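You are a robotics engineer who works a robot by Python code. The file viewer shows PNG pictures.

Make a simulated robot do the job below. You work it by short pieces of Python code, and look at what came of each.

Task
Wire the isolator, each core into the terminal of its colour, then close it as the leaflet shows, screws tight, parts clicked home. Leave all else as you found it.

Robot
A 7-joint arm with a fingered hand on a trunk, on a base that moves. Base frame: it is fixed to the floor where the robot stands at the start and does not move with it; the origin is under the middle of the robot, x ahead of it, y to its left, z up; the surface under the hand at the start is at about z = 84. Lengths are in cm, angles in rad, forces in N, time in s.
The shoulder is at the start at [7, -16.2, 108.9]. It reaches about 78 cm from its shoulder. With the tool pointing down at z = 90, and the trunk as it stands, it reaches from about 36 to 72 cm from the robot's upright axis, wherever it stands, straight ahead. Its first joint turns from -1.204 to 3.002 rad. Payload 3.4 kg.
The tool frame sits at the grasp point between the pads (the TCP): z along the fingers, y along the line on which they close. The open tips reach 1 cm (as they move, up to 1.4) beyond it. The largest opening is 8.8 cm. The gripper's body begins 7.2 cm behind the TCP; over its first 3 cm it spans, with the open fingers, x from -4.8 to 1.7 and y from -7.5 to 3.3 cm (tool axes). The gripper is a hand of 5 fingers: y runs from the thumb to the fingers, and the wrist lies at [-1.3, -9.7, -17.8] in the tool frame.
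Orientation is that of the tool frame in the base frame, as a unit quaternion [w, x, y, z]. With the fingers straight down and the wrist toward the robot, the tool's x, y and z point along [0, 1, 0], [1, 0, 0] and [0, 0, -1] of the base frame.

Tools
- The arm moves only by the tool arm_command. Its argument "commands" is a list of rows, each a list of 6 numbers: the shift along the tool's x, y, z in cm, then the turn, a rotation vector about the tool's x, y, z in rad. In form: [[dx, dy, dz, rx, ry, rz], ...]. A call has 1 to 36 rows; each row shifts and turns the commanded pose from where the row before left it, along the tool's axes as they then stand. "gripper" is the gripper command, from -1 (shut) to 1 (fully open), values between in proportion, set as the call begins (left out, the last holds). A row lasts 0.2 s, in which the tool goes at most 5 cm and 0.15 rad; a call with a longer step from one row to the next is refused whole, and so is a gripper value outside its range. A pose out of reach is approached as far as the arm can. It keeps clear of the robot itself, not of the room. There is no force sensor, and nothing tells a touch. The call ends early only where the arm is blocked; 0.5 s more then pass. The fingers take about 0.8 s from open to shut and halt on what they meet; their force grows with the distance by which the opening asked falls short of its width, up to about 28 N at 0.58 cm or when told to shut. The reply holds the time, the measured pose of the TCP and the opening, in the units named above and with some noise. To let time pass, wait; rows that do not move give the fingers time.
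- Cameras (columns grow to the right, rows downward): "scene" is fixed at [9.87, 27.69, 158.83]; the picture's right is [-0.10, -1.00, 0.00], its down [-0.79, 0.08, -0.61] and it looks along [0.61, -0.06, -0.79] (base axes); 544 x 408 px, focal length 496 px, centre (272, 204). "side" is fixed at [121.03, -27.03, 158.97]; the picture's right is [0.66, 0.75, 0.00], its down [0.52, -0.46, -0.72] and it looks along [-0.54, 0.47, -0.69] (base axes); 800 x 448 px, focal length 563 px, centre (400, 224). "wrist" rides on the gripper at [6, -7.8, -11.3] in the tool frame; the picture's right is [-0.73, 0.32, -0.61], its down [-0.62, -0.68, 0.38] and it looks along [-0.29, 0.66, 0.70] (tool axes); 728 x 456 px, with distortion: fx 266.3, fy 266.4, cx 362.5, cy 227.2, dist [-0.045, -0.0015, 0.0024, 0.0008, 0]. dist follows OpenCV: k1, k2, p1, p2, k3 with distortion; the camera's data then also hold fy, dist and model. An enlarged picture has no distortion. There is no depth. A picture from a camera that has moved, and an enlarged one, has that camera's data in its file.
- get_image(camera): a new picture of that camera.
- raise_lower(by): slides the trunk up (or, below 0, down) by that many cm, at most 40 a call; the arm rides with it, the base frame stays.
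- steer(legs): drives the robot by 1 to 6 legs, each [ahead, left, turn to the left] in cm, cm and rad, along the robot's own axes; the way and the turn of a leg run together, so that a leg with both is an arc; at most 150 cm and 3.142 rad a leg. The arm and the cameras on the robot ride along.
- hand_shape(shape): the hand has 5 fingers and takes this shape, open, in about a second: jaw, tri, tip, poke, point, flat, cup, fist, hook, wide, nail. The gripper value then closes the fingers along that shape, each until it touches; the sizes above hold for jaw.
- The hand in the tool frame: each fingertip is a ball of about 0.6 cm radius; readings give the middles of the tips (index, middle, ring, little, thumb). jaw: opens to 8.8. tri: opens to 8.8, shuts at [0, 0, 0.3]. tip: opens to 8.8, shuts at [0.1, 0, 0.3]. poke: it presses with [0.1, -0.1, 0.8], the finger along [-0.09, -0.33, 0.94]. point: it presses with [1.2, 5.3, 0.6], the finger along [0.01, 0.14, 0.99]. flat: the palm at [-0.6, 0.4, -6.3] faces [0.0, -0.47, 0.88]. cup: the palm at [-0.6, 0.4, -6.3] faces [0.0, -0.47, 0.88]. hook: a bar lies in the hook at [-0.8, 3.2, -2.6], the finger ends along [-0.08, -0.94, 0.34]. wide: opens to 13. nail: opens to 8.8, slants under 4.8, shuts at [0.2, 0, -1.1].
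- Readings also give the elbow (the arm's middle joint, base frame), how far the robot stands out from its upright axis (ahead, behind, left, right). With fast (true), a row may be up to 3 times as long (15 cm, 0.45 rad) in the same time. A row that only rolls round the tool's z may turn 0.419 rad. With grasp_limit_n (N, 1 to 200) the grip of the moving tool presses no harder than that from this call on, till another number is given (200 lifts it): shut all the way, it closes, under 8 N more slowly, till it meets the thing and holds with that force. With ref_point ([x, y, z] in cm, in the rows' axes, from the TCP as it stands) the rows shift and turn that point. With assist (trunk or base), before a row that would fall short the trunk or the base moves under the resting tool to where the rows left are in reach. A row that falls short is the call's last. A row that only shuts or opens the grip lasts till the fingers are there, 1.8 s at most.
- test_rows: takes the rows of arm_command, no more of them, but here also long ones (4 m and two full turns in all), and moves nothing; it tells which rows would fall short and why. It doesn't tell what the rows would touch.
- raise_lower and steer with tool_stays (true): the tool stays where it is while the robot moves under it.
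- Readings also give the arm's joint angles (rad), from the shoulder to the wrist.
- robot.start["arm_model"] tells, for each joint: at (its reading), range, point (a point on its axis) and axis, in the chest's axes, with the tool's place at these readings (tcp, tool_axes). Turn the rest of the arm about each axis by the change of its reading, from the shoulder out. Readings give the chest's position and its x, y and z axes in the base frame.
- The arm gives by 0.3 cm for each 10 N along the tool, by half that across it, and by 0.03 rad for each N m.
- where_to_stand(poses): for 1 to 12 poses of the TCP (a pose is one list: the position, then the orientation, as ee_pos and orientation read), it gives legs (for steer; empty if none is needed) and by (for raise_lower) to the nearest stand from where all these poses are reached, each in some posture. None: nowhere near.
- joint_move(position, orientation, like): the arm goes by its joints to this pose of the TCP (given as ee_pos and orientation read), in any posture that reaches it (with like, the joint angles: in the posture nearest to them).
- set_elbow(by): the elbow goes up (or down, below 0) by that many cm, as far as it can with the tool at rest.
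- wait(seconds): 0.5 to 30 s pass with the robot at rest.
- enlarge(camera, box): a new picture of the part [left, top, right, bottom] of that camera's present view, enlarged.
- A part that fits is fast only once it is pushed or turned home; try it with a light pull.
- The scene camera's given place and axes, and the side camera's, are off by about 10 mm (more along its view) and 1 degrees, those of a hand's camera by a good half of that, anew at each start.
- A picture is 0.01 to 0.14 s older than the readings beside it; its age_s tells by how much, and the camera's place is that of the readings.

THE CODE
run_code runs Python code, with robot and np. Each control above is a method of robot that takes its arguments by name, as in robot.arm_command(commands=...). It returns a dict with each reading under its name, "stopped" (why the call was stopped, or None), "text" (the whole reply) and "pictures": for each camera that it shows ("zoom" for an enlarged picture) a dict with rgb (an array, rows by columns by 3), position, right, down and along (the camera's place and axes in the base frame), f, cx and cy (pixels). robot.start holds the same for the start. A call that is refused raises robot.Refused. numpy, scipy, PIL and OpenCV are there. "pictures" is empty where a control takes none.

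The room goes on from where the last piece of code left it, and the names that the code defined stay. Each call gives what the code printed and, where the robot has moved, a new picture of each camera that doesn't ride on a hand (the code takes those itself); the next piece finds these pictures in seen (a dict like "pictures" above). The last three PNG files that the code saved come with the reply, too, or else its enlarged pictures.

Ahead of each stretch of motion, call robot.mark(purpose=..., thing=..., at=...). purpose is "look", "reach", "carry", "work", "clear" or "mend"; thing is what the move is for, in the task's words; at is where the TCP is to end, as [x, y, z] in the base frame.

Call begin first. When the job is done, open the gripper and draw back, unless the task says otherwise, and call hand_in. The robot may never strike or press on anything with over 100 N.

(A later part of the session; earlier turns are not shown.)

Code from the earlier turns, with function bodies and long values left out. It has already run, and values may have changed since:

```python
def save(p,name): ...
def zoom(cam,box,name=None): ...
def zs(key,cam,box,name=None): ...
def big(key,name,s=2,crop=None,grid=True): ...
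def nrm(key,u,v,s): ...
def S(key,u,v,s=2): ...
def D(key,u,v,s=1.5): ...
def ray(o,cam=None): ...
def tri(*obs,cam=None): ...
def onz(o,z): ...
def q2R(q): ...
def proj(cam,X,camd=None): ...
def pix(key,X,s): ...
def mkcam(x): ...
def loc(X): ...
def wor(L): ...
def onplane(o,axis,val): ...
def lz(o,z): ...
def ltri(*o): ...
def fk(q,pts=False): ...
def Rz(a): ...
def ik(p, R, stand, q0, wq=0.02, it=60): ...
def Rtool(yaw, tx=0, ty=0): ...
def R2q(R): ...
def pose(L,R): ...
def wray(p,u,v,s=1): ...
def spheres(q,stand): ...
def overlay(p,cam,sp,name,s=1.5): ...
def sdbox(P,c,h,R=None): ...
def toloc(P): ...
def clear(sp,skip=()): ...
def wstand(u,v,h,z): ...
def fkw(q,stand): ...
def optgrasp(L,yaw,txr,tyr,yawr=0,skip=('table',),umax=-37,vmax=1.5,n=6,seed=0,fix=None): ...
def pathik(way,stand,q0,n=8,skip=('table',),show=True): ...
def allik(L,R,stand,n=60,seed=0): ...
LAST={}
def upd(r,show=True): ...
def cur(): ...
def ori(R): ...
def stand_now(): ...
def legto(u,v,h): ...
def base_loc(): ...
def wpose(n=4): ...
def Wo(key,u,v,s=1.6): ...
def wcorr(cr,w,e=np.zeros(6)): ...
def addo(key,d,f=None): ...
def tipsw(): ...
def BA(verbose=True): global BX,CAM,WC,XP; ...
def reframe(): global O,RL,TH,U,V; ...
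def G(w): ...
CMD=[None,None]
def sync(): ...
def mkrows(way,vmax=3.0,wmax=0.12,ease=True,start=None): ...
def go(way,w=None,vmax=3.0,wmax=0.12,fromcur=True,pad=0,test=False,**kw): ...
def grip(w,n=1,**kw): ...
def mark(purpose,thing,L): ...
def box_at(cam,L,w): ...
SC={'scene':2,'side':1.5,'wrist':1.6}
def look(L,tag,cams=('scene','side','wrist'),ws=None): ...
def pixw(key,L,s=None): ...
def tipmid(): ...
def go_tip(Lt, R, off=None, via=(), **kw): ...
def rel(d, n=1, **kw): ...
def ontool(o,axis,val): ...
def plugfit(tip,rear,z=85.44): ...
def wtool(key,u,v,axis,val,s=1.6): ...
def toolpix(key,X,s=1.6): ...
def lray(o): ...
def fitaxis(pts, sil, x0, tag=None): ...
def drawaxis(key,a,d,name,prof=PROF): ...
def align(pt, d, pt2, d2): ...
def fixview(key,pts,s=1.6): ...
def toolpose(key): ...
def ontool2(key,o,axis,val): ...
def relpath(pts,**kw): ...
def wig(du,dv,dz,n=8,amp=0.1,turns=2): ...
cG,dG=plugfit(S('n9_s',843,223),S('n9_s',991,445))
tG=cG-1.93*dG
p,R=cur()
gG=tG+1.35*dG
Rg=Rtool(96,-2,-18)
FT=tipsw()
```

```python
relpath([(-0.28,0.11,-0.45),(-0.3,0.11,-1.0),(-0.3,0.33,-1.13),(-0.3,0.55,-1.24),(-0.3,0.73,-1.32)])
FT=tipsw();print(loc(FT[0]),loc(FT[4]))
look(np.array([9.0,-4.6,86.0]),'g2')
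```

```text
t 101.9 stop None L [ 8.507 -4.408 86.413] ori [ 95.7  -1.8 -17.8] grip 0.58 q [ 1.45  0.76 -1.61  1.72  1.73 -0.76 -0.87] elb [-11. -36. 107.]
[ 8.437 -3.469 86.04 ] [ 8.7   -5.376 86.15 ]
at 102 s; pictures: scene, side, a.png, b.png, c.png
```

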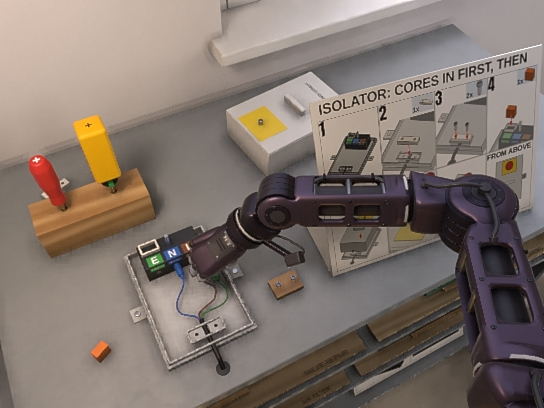

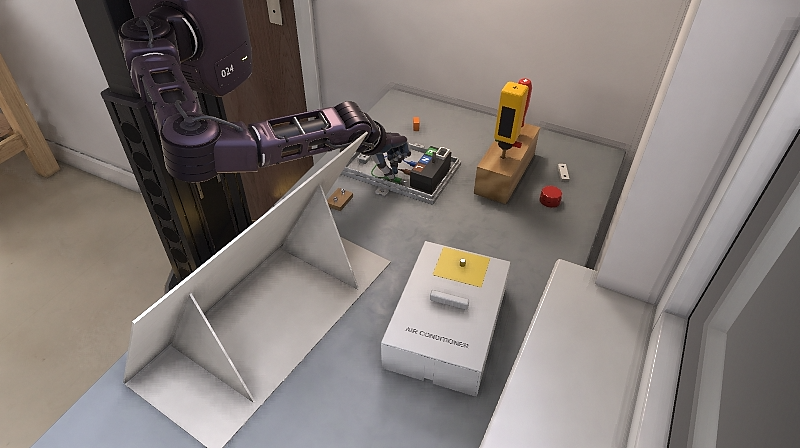

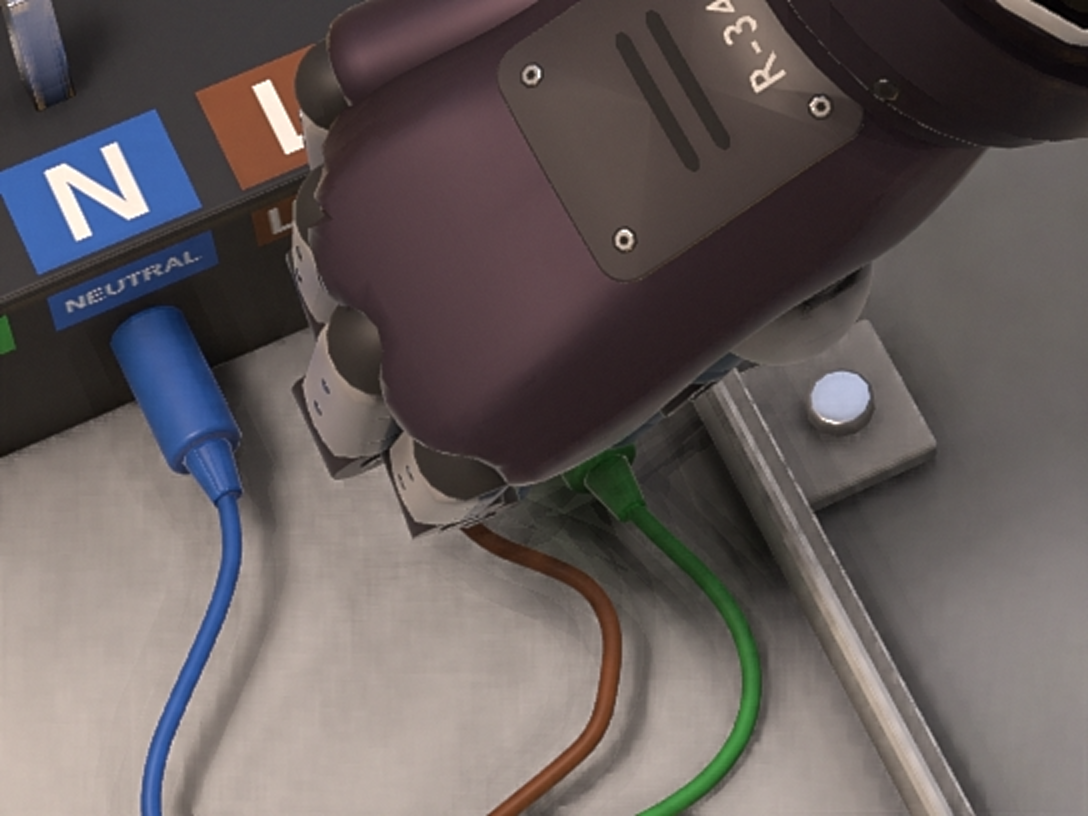

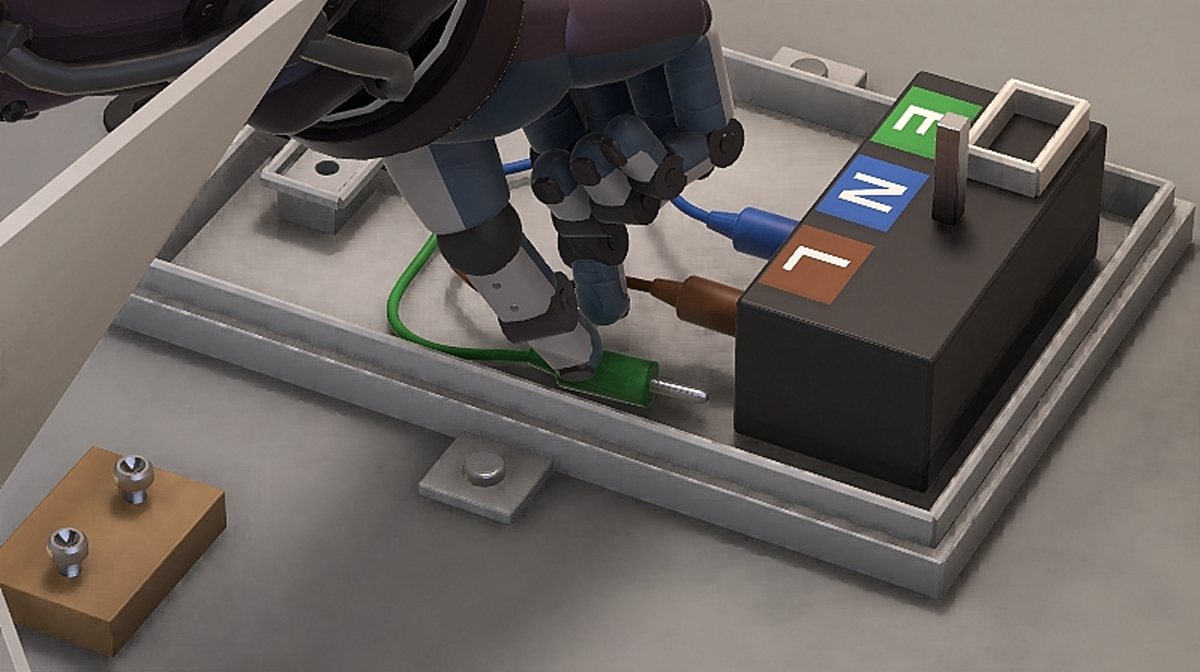

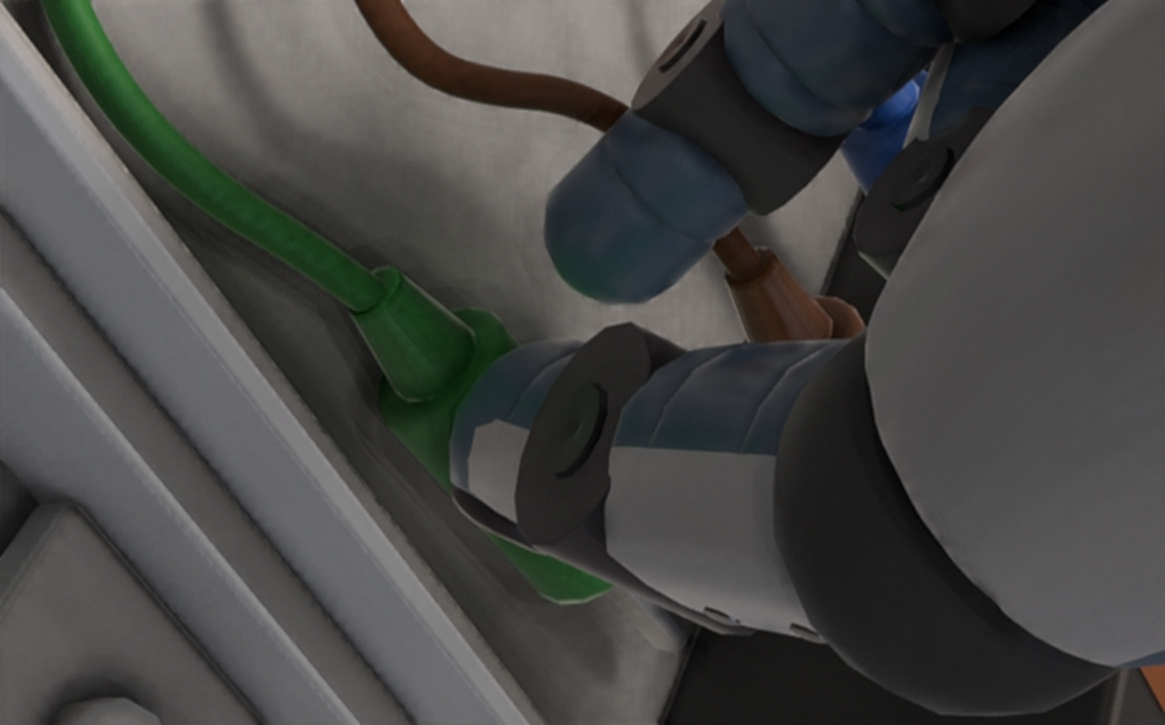

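```python
print('idx',ltri(D('g2_d',604,299),Wo('g2_w',617,232)))
print('tail',ltri(D('g2_d',529,358),S('g2_s',634,510),Wo('g2_w',372,292)))
print('tip',lz(D('g2_d',708,398),85.44), lz(D('g1_d',705,404),85.44))
FT=tipsw()
for k in ['g2_d','g2_w']:
    for i in (0,4):
        print(k,i,pixw(k,loc(FT[i])), pixw(k,loc(FT[i])+np.array([-0.07,0,0.17])))
print(LAST['fingertips'])
```

```text
idx (array([ 8.484, -3.645, 86.272]), np.float64(0.096))
tail (array([ 7.423, -5.215, 85.367]), np.float64(0.051))
tip [11.745 -4.718 85.44 ] [11.78  -4.942 85.44 ]
g2_d 0 [604. 306.] [602. 299.]
g2_d 4 [577. 352.] [574. 345.]
g2_w 0 [607. 208.] [622. 198.]
g2_w 4 [543. 423.] [559. 414.]
[[0.1, 0.93, 0.39], [-0.76, -0.27, -4.04], [-2.08, -0.57, -4.58], [-3.17, -0.68, -5.21], [-0.02, -0.99, 0.25]]
at 102 s; pictures: none, as the robot has not moved
```

```python
relpath([(0,0.2,0.08),(0,0.42,0.14),(0,0.64,0.16),(0,0.85,0.16),(0,0.85,0.16)],gripper=-1.0)
FT=tipsw();print(loc(FT[0]),loc(FT[4]))
look(np.array([9.0,-4.6,86.0]),'g3')
```

```text
t 103.7 stop None L [ 8.581 -3.434 86.613] ori [ 95.7  -1.8 -17.8] grip 0.01 q [ 1.46  0.74 -1.62  1.72  1.72 -0.76 -0.84] elb [-10. -35. 106.]
[ 8.39  -3.351 86.232] [ 8.946 -3.873 86.385]
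at 104 s; pictures: scene, side, a.png, b.png, c.png
```

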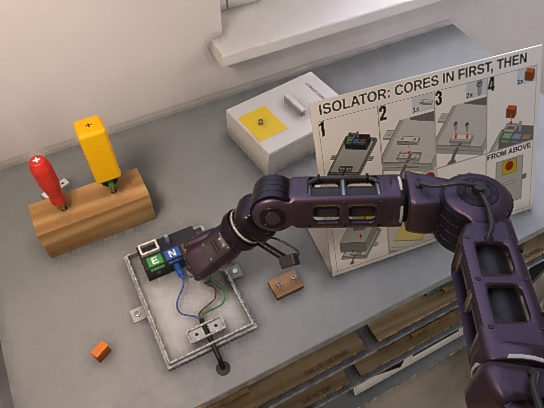

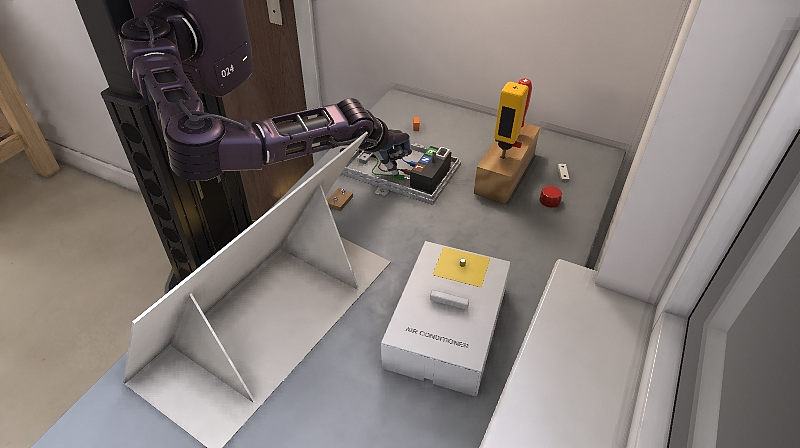

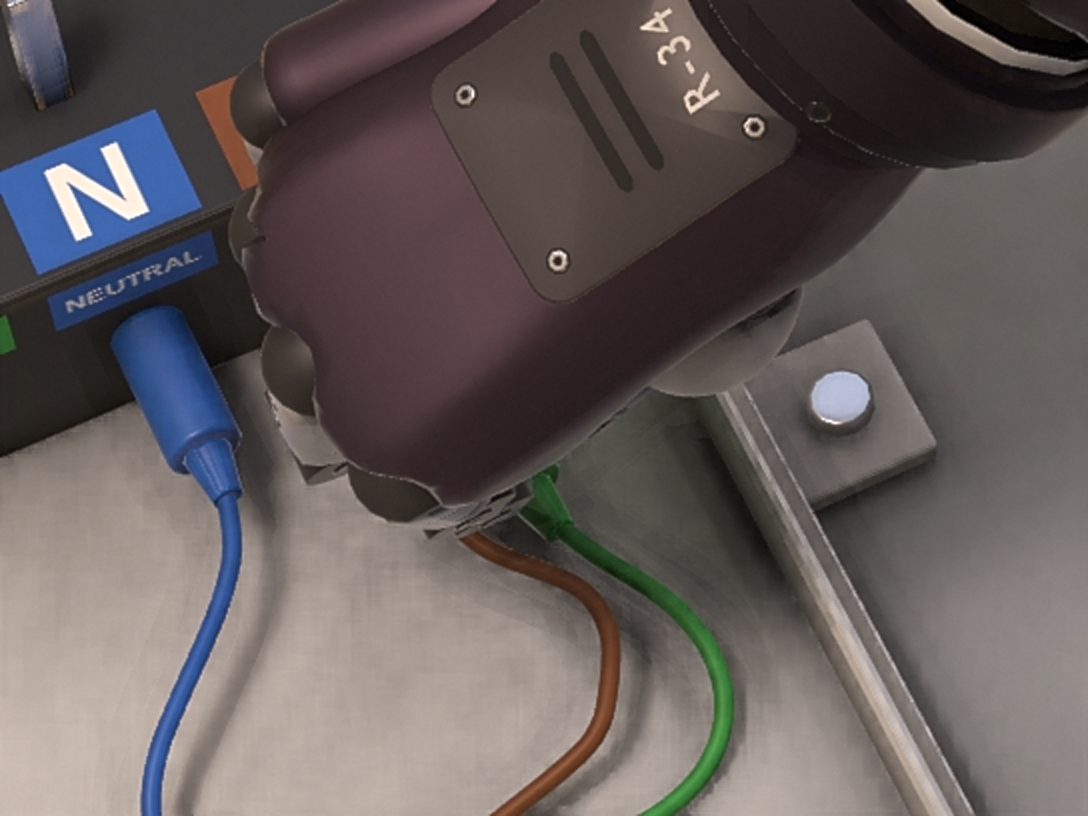

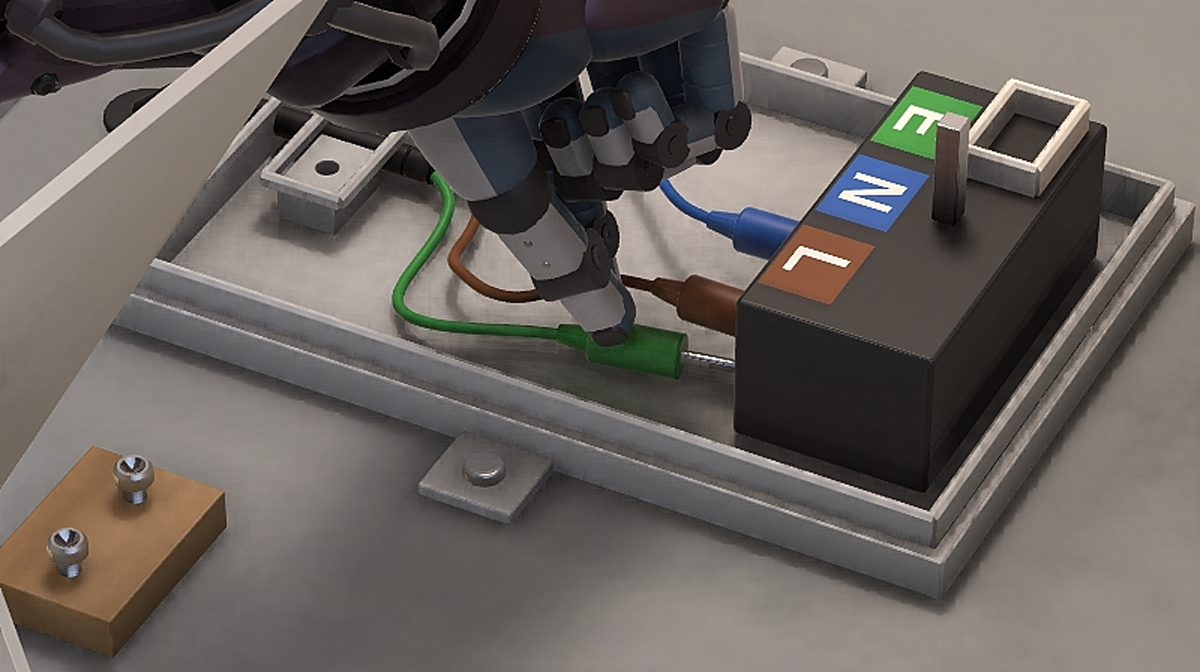

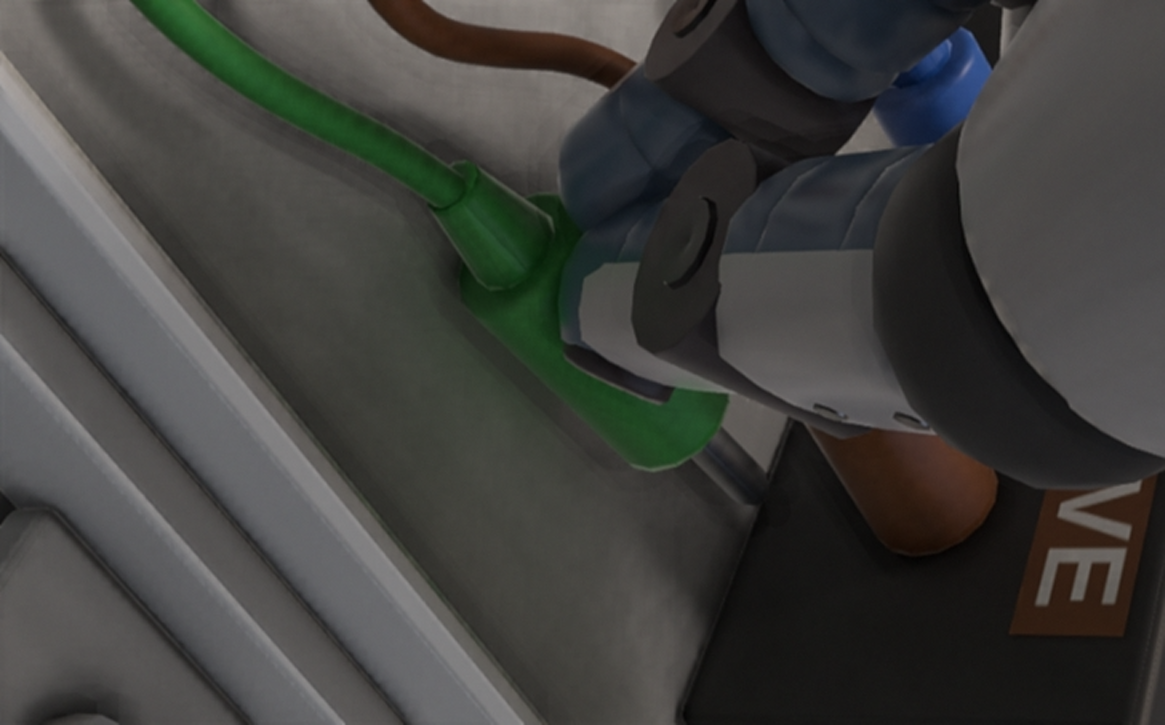

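```python
tail,e=ltri(D('g3_d',559,333),S('g3_s',562,526),Wo('g3_w',452,187));print(tail,e)
print(lz(D('g3_d',683,356),85.44), lz(D('g3_d',735,366),85.44), lz(Wo('g3_w',757,492),85.44))
print(LAST['fingertips'], CMD[0], loc(CMD[0]))
```

```text
[ 7.603 -4.148 85.438] 0.023
[10.555 -3.614 85.44 ] [11.786 -3.393 85.44 ] [11.845 -3.366 85.44 ]
[[0.29, 0.09, 0.31], [-0.67, -0.28, -4.71], [-2.13, -0.59, -5.19], [-3.02, -0.69, -5.64], [-0.24, -0.48, 0.3]] [52.176 31.537 87.406] [ 8.695 -4.995 87.518]
at 104 s; pictures: none, as the robot has not moved
```

```python
relpath([(0,-0.22,0.08),(0,-0.45,0.12),(0,-0.68,0.14),(0,-0.9,0.2),(0,-0.95,0.42)])
r=grip(1.35,n=2)
look(np.array([9.0,-4.6,86.0]),'g4')
```

```text
t 105.2 stop None L [ 8.373 -4.472 86.893] ori [ 95.6  -1.8 -17.7] grip 0.01 q [ 1.46  0.76 -1.6   1.73  1.74 -0.77 -0.87] elb [-11. -36. 107.]
t 106.7 stop None L [ 8.384 -4.498 86.883] ori [ 95.6  -1.8 -17.7] grip 1.56 q [ 1.46  0.76 -1.6   1.73  1.74 -0.77 -0.87] elb [-11. -36. 107.]
tips [[8.27, -3.26, 86.65], [8.55, -5.84, 86.64]] [0.08, 1.24, 0.26] [0.03, -1.36, 0.2]
at 107 s; pictures: scene, side, a.png, b.png, c.png
```

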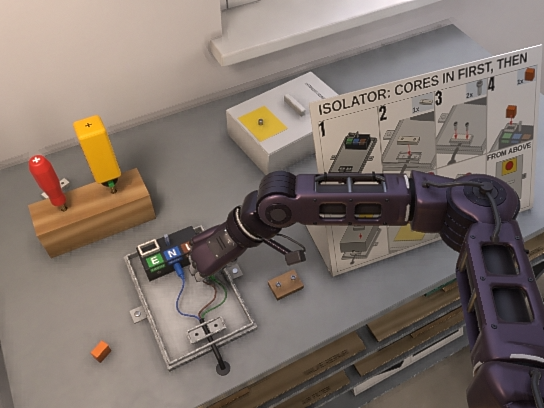

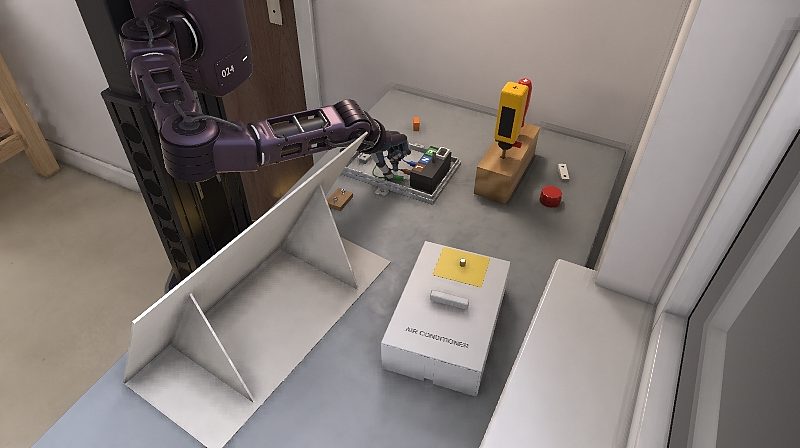

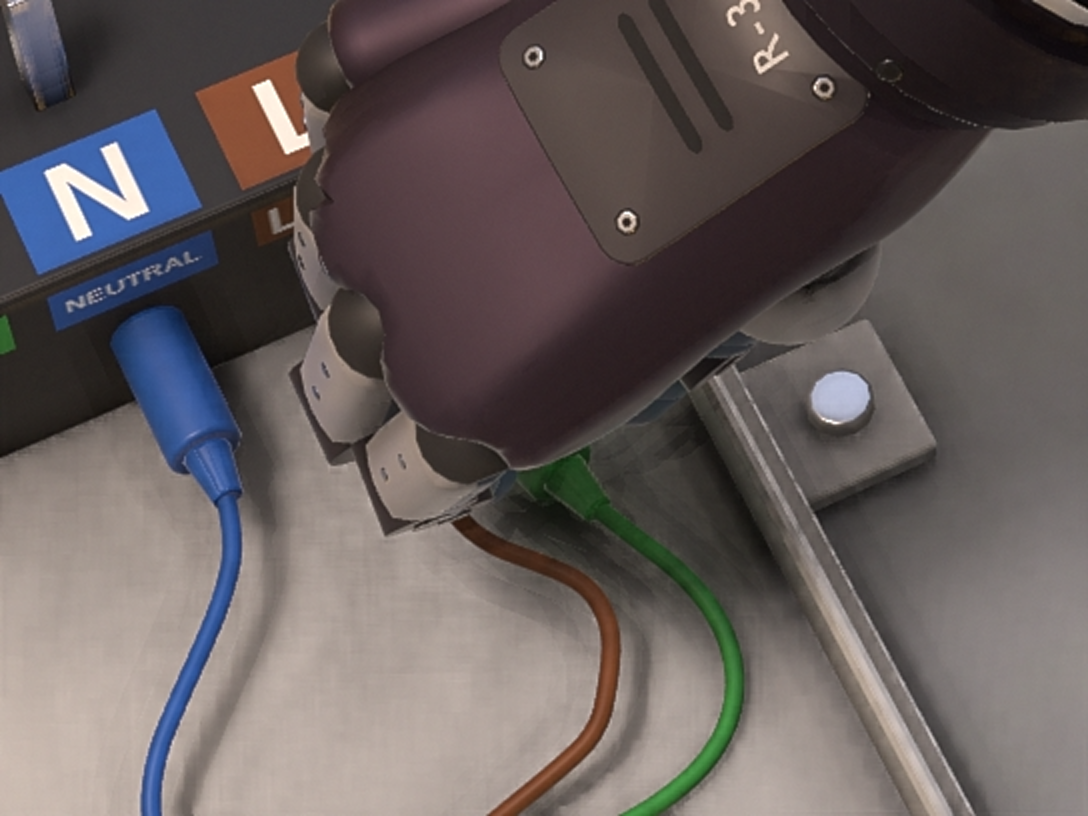

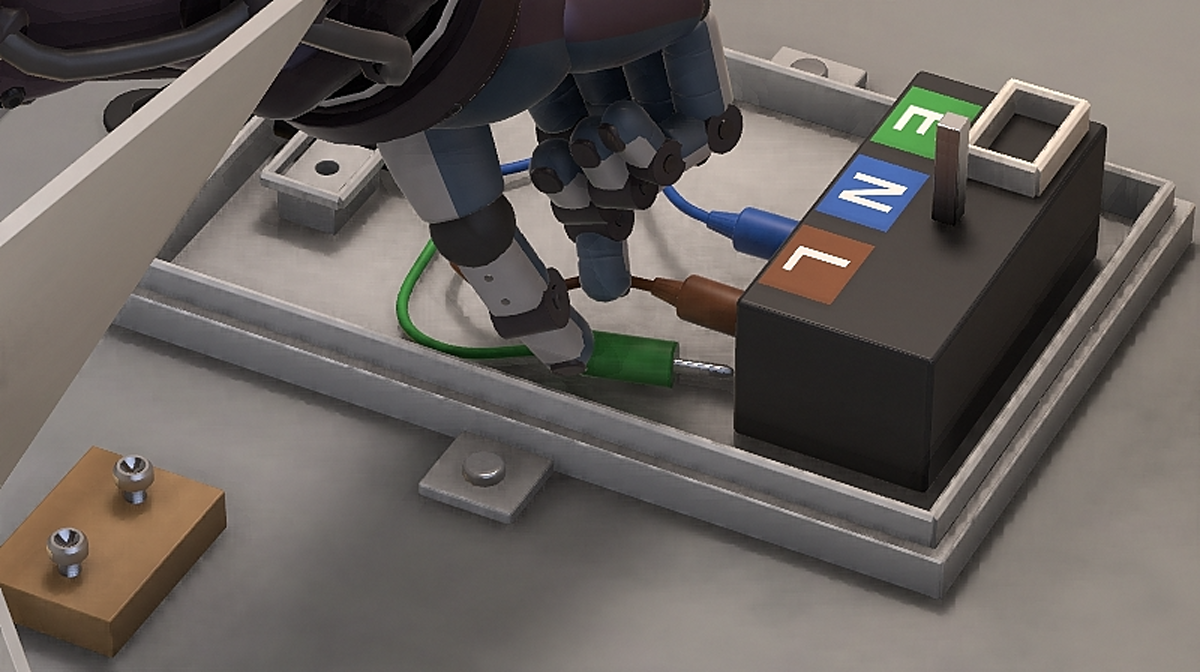

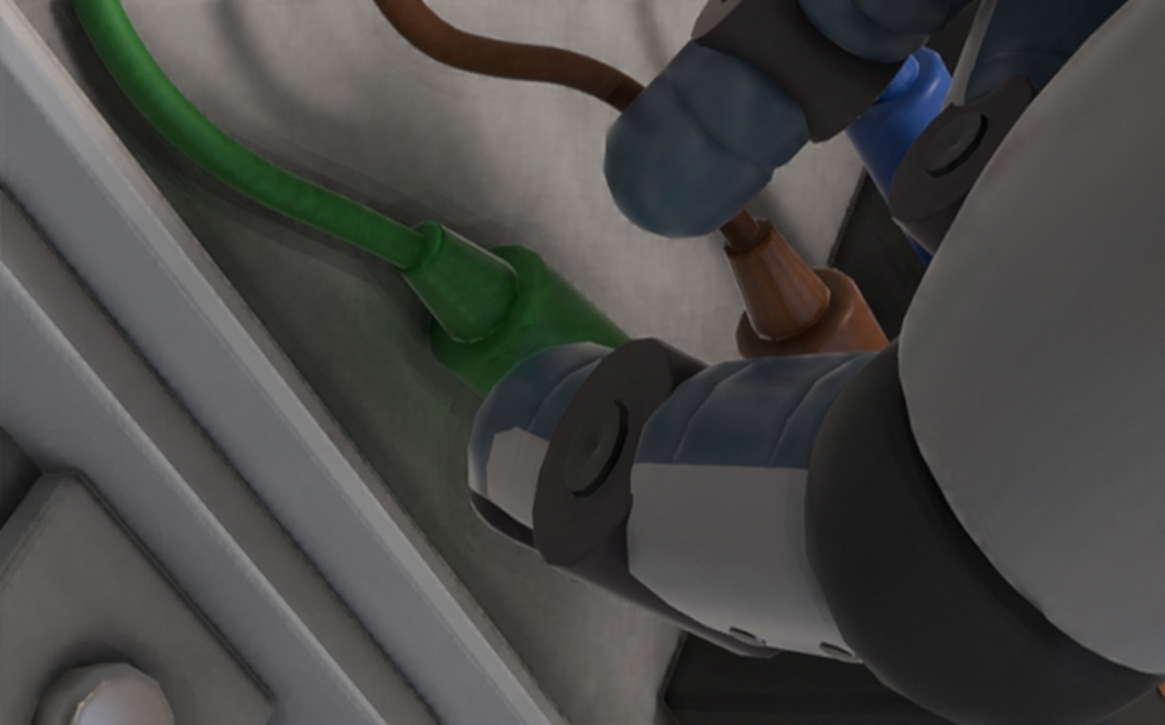

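```python
tail,e=ltri(S('g4_s',600,509),Wo('g4_w',420,247));print(tail,e)
tp=lz(D('g4_d',732,371),85.44);print(tp, np.linalg.norm(tp-tail))
dG=(tp-tail)/np.linalg.norm(tp-tail);print('yaw',np.degrees(np.arctan2(dG[1],dG[0])))
print('idx',ltri(D('g4_d',604,276),Wo('g4_w',676,166)))
print('brown tail',ltri(D('g4_d',655,288),Wo('g4_w',745,238)))
print('wire', lz(D('g4_d',575,283),86.4),lz(Wo('g4_w',630,97),86.4),lz(D('g4_d',635,282),86.6))
```

```text
[ 7.594 -4.728 85.442] 0.03
[11.805 -3.588 85.44 ] 4.3630120885924075
yaw 15.14472491327204
idx (array([ 8.311, -3.268, 86.692]), np.float64(0.036))
brown tail (array([ 9.45 , -2.875, 86.526]), np.float64(0.005))
wire [ 7.644 -3.423 86.4  ] [ 7.819 -3.002 86.4  ] [ 8.981 -2.98  86.6  ]
at 107 s; pictures: none, as the robot has not moved
```

```python
tG=tail;gG=tG+1.35*dG
Rg=Rtool(103,-1.0,-18)
go_tip((gG[0],gG[1]-0.02,85.42),Rg,via=[((8.6,-4.48,86.05),Rtool(100,-1.4,-18),0.4)],vmax=0.35)
FT=tipsw();print(loc(FT[0]),loc(FT[4]))
look(np.array([9.0,-4.6,86.0]),'g5')
```

```text
t 108.2 stop None L [ 8.96  -4.41  86.003] ori [103.3  -1.3 -18.6] grip 1.49 q [ 1.41  0.73 -1.56  1.63  1.84 -0.84 -1.11] elb [-10. -35. 106.]
  tipmid [ 9.07  -4.455 85.775] aim [ 8.897 -4.395 85.42 ]
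[ 8.835 -3.19  85.778] [ 9.306 -5.72  85.772]
at 108 s; pictures: scene, side, a.png, b.png, c.png
```

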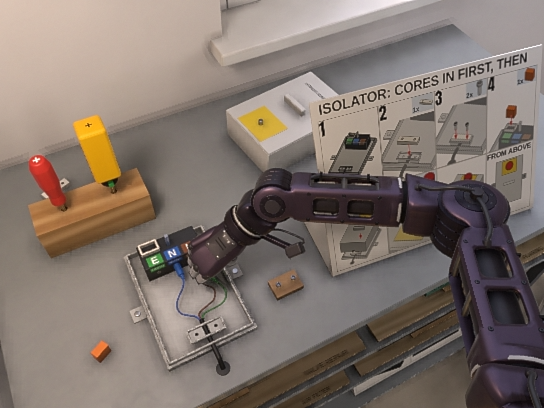

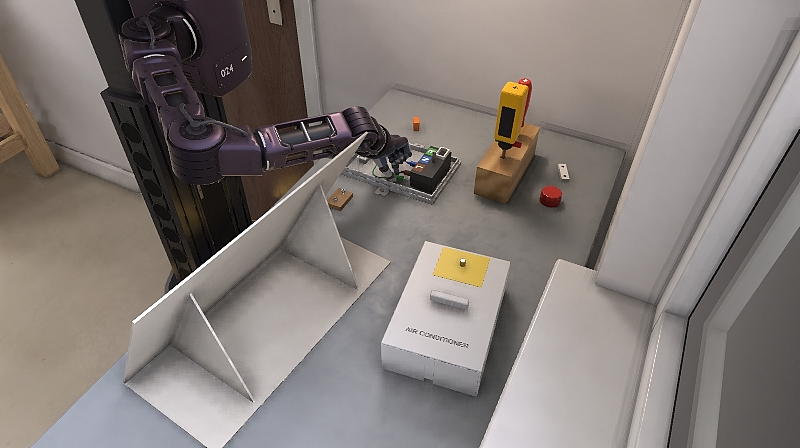

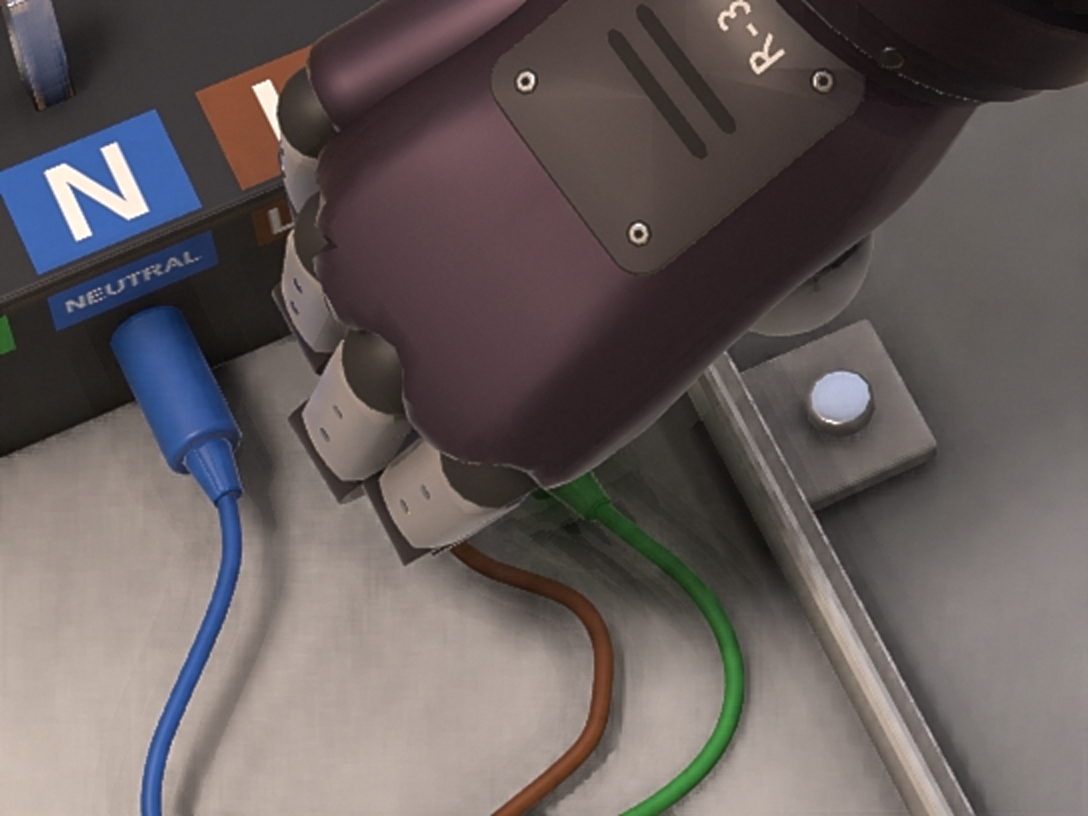

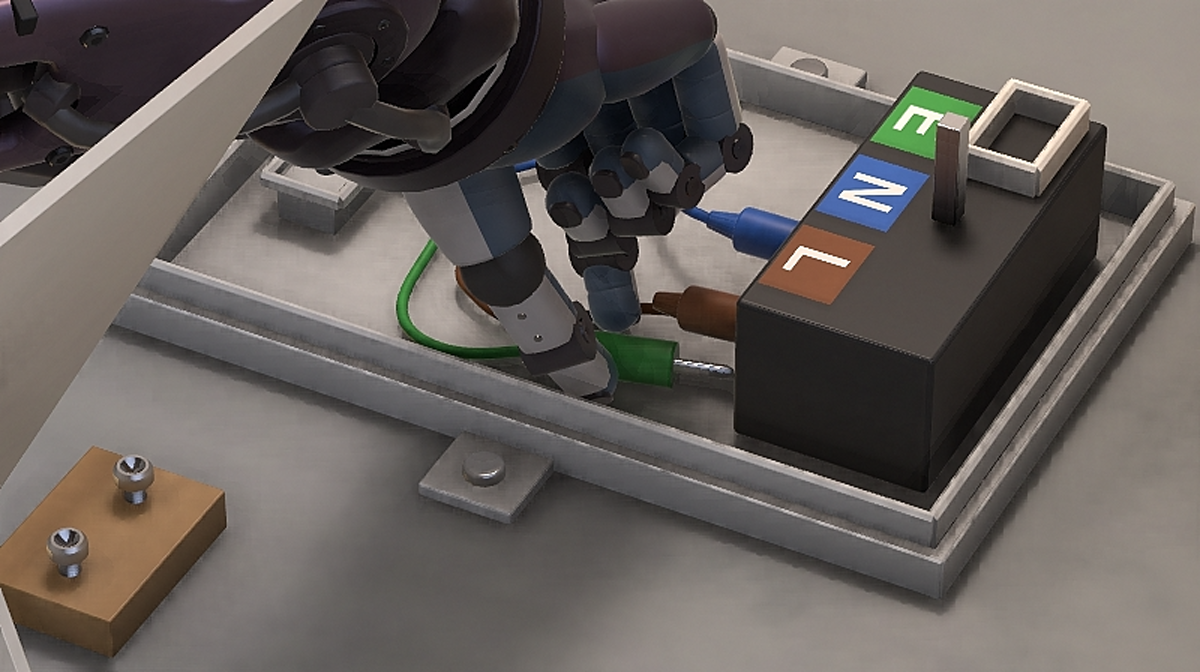

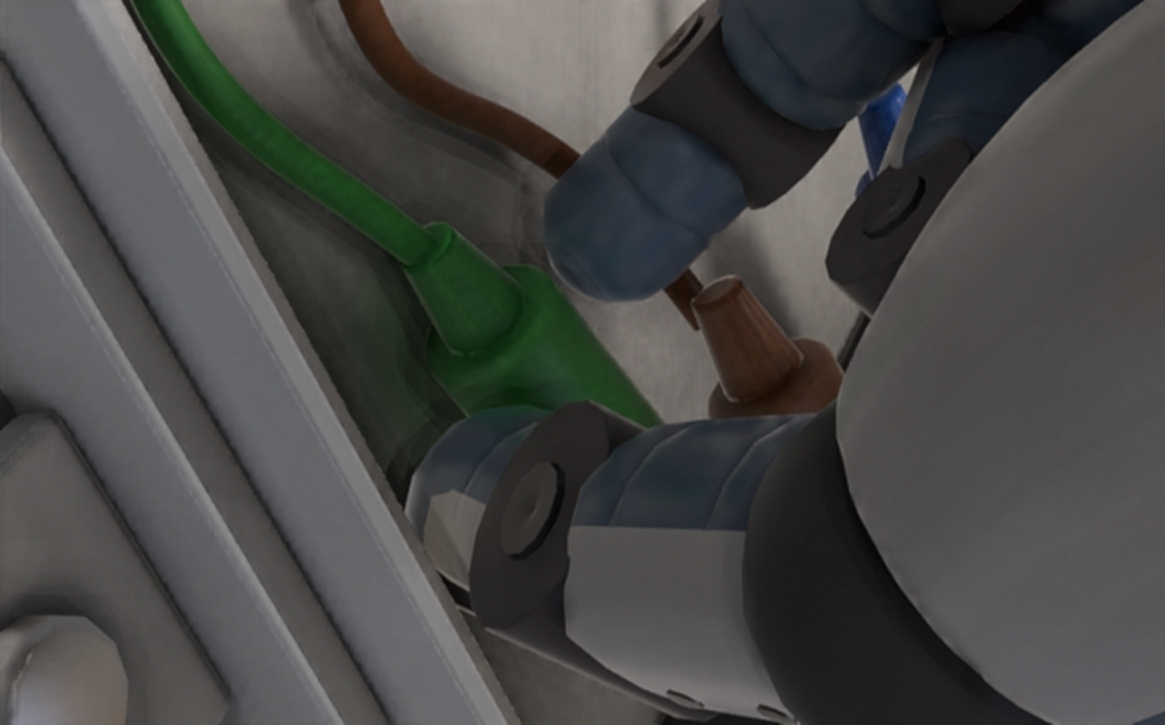

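```python
look(np.array([9.4,-3.3,86.0]),'g6',cams=('side','wrist'),ws={'side':60,'wrist':80})
print('idx',ltri(D('g5_d',614,306),Wo('g5_w',615,232)))
print('brown tail',ltri(D('g5_d',654,303),Wo('g5_w',716,291)))
print('wire end',ltri(D('g5_d',655,309),Wo('g5_w',704,322)))
```

```text
idx (array([ 8.612, -3.364, 85.923]), np.float64(0.086))
brown tail (array([ 9.493, -3.012, 86.181]), np.float64(0.007))
wire end (array([ 9.61 , -3.208, 86.14 ]), np.float64(0.043))
at 108 s; pictures: a.png, b.png
```

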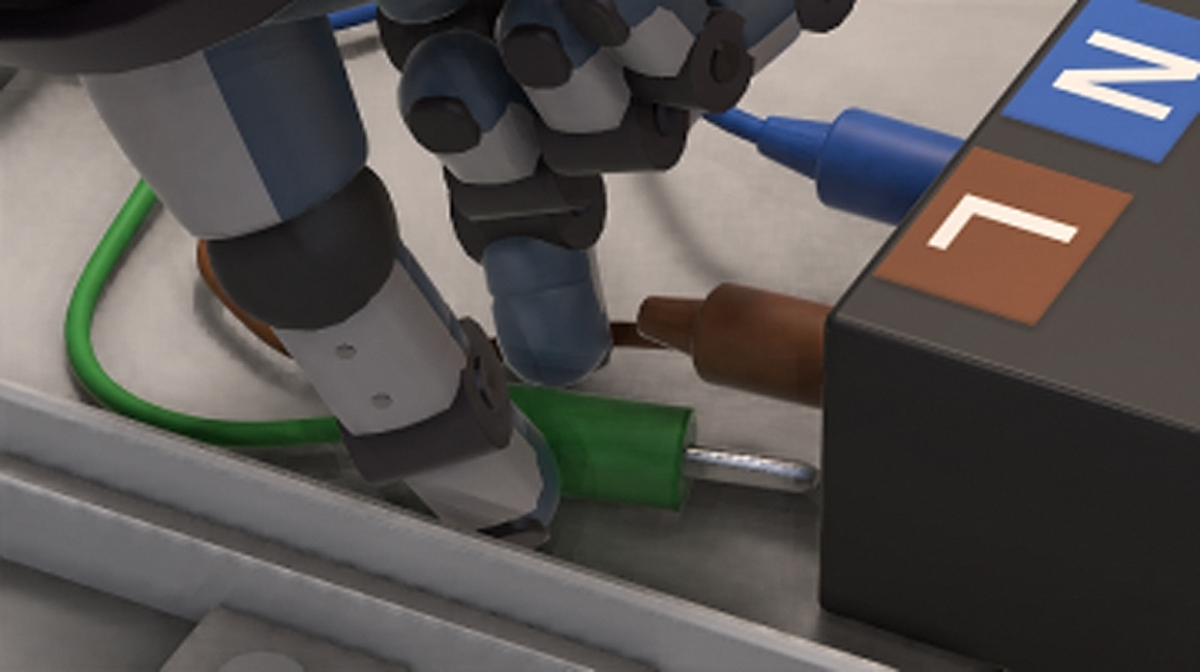

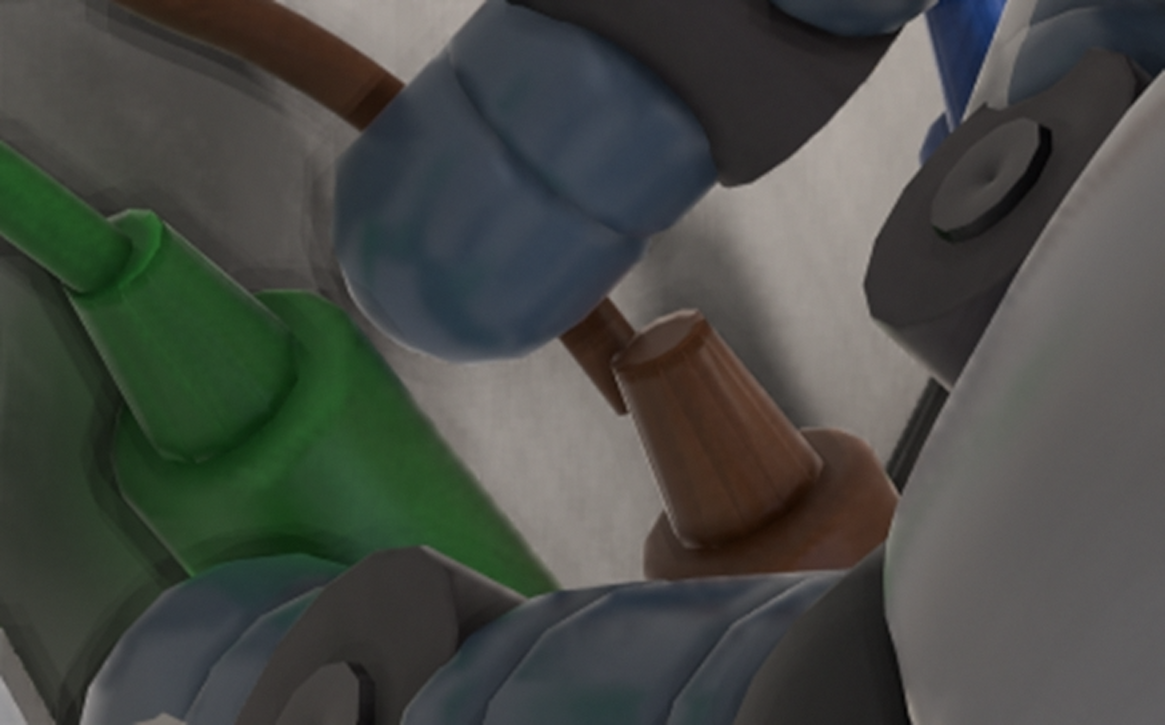

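```python
r=grip(0,n=3,grasp_limit_n=5)
look(np.array([9.2,-4.0,86.0]),'g7',ws={'side':90,'wrist':120})
```

```text
t 109.6 stop None L [ 8.799 -4.301 85.943] ori [103.3  -1.3 -18.6] grip 0.04 q [ 1.41  0.73 -1.56  1.63  1.84 -0.84 -1.11] elb [-10. -35. 106.]
tips [[8.6, -3.51, 85.52], [9.07, -5.16, 85.66]] [0.15, 0.8, 0.42] [0.02, -0.9, 0.27]
at 110 s; pictures: scene, side, a.png, b.png, c.png
```

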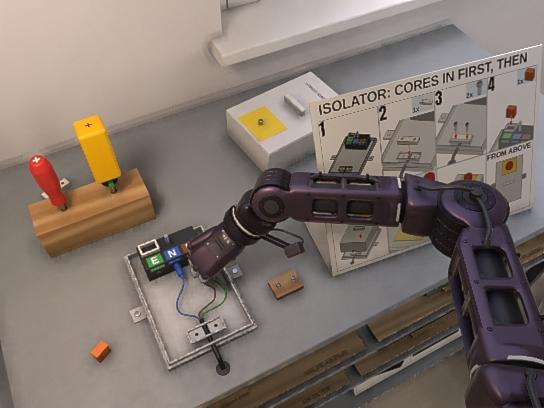

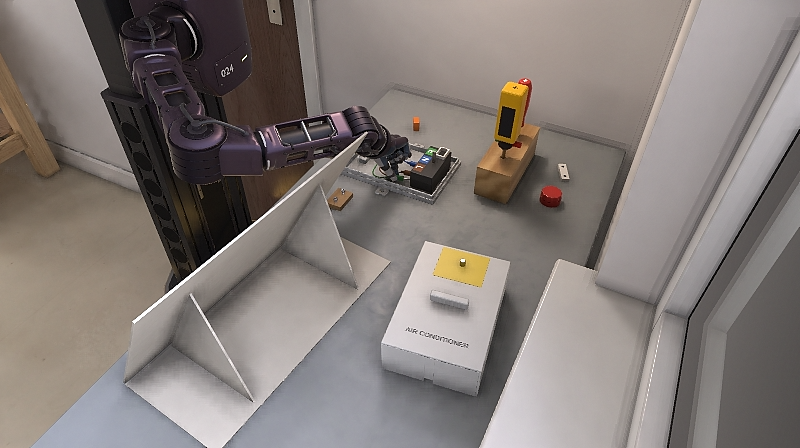

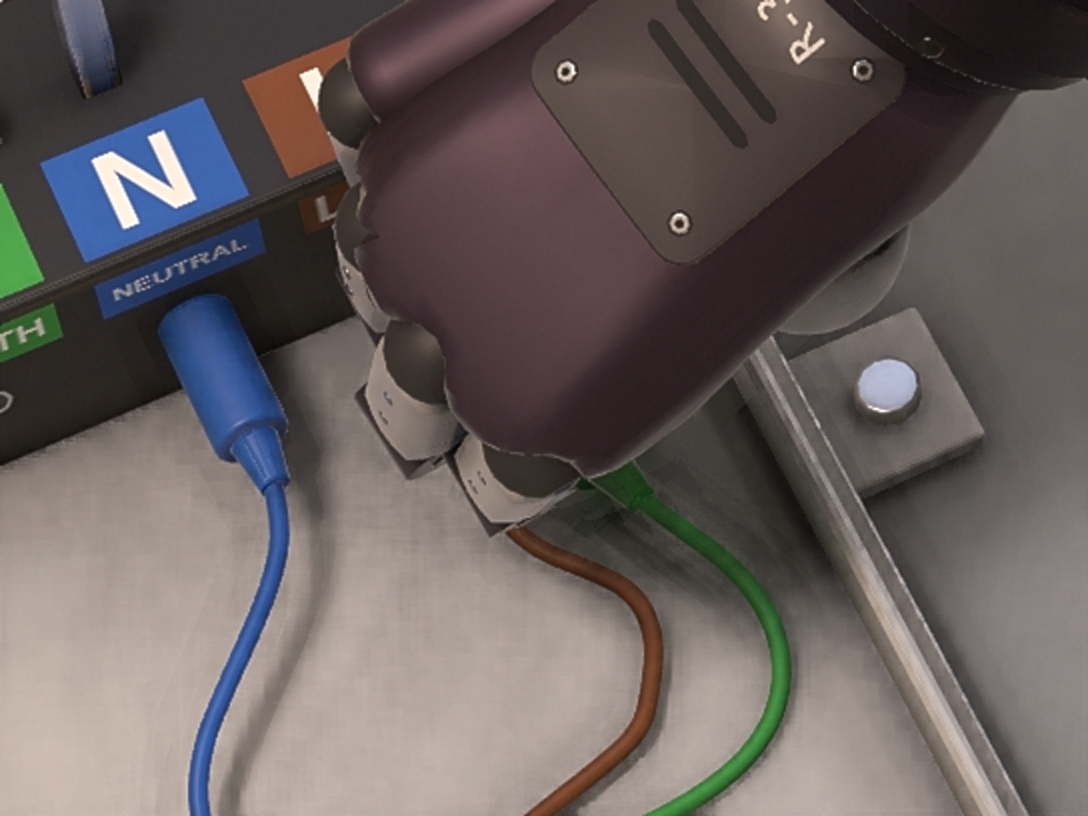

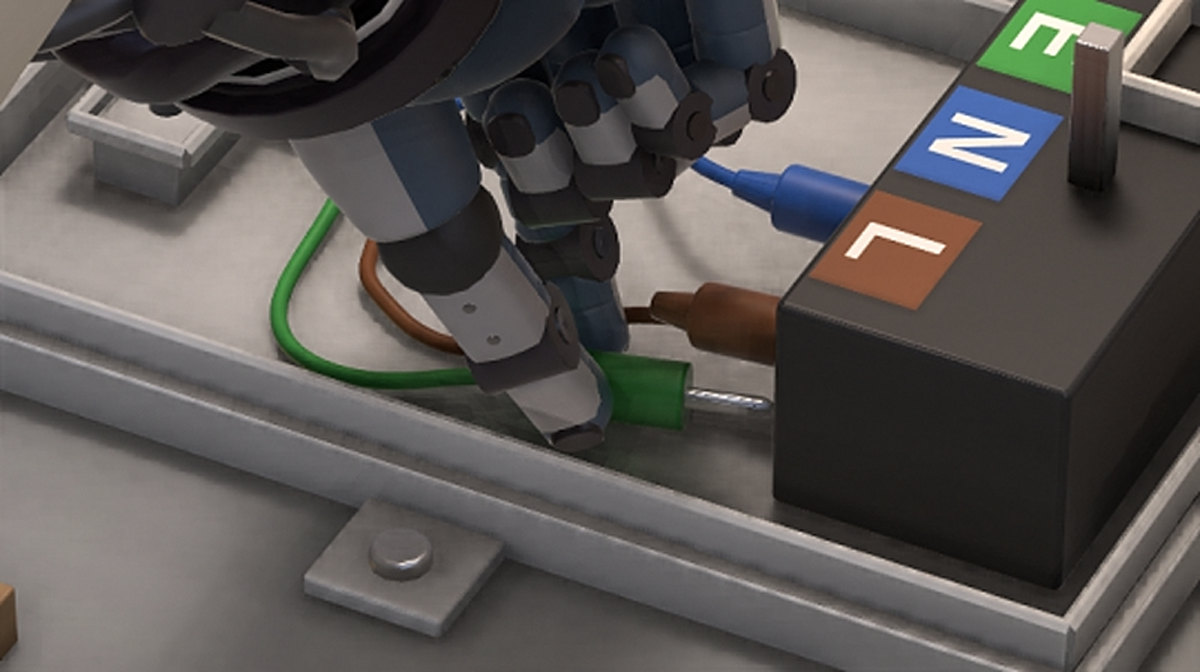

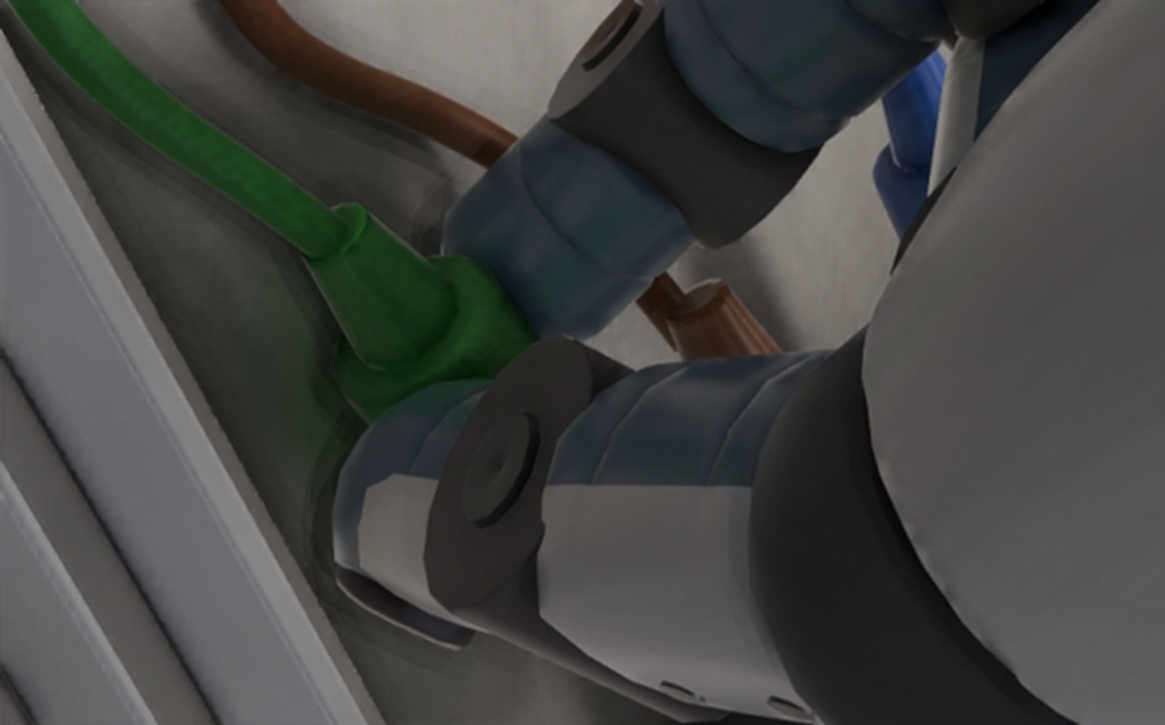

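```python
mark('carry','green core',(9.3,3,86.8))
relpath([(-0.15,-0.05,0.3),(-0.45,-0.15,0.65),(-0.85,-0.25,1.1),(-1.2,-0.25,1.7),(-1.35,-0.2,2.4)])
print(LAST['fingertips'])
look(np.array([8.8,-4.0,87.0]),'g8',ws={'side':100,'wrist':130})
```

```text
t 111.1 stop None L [ 7.496 -4.503 88.163] ori [103.2  -1.  -18.3] grip 0.01 q [ 1.45  0.77 -1.55  1.72  1.82 -0.87 -1.03] elb [-10. -36. 107.]
[[0.18, 0.25, 0.3], [-0.72, -0.35, -4.7], [-2.1, -0.43, -5.42], [-3.07, -0.55, -5.84], [-0.03, -0.55, 0.17]]
at 111 s; pictures: scene, side, a.png, b.png, c.png
```

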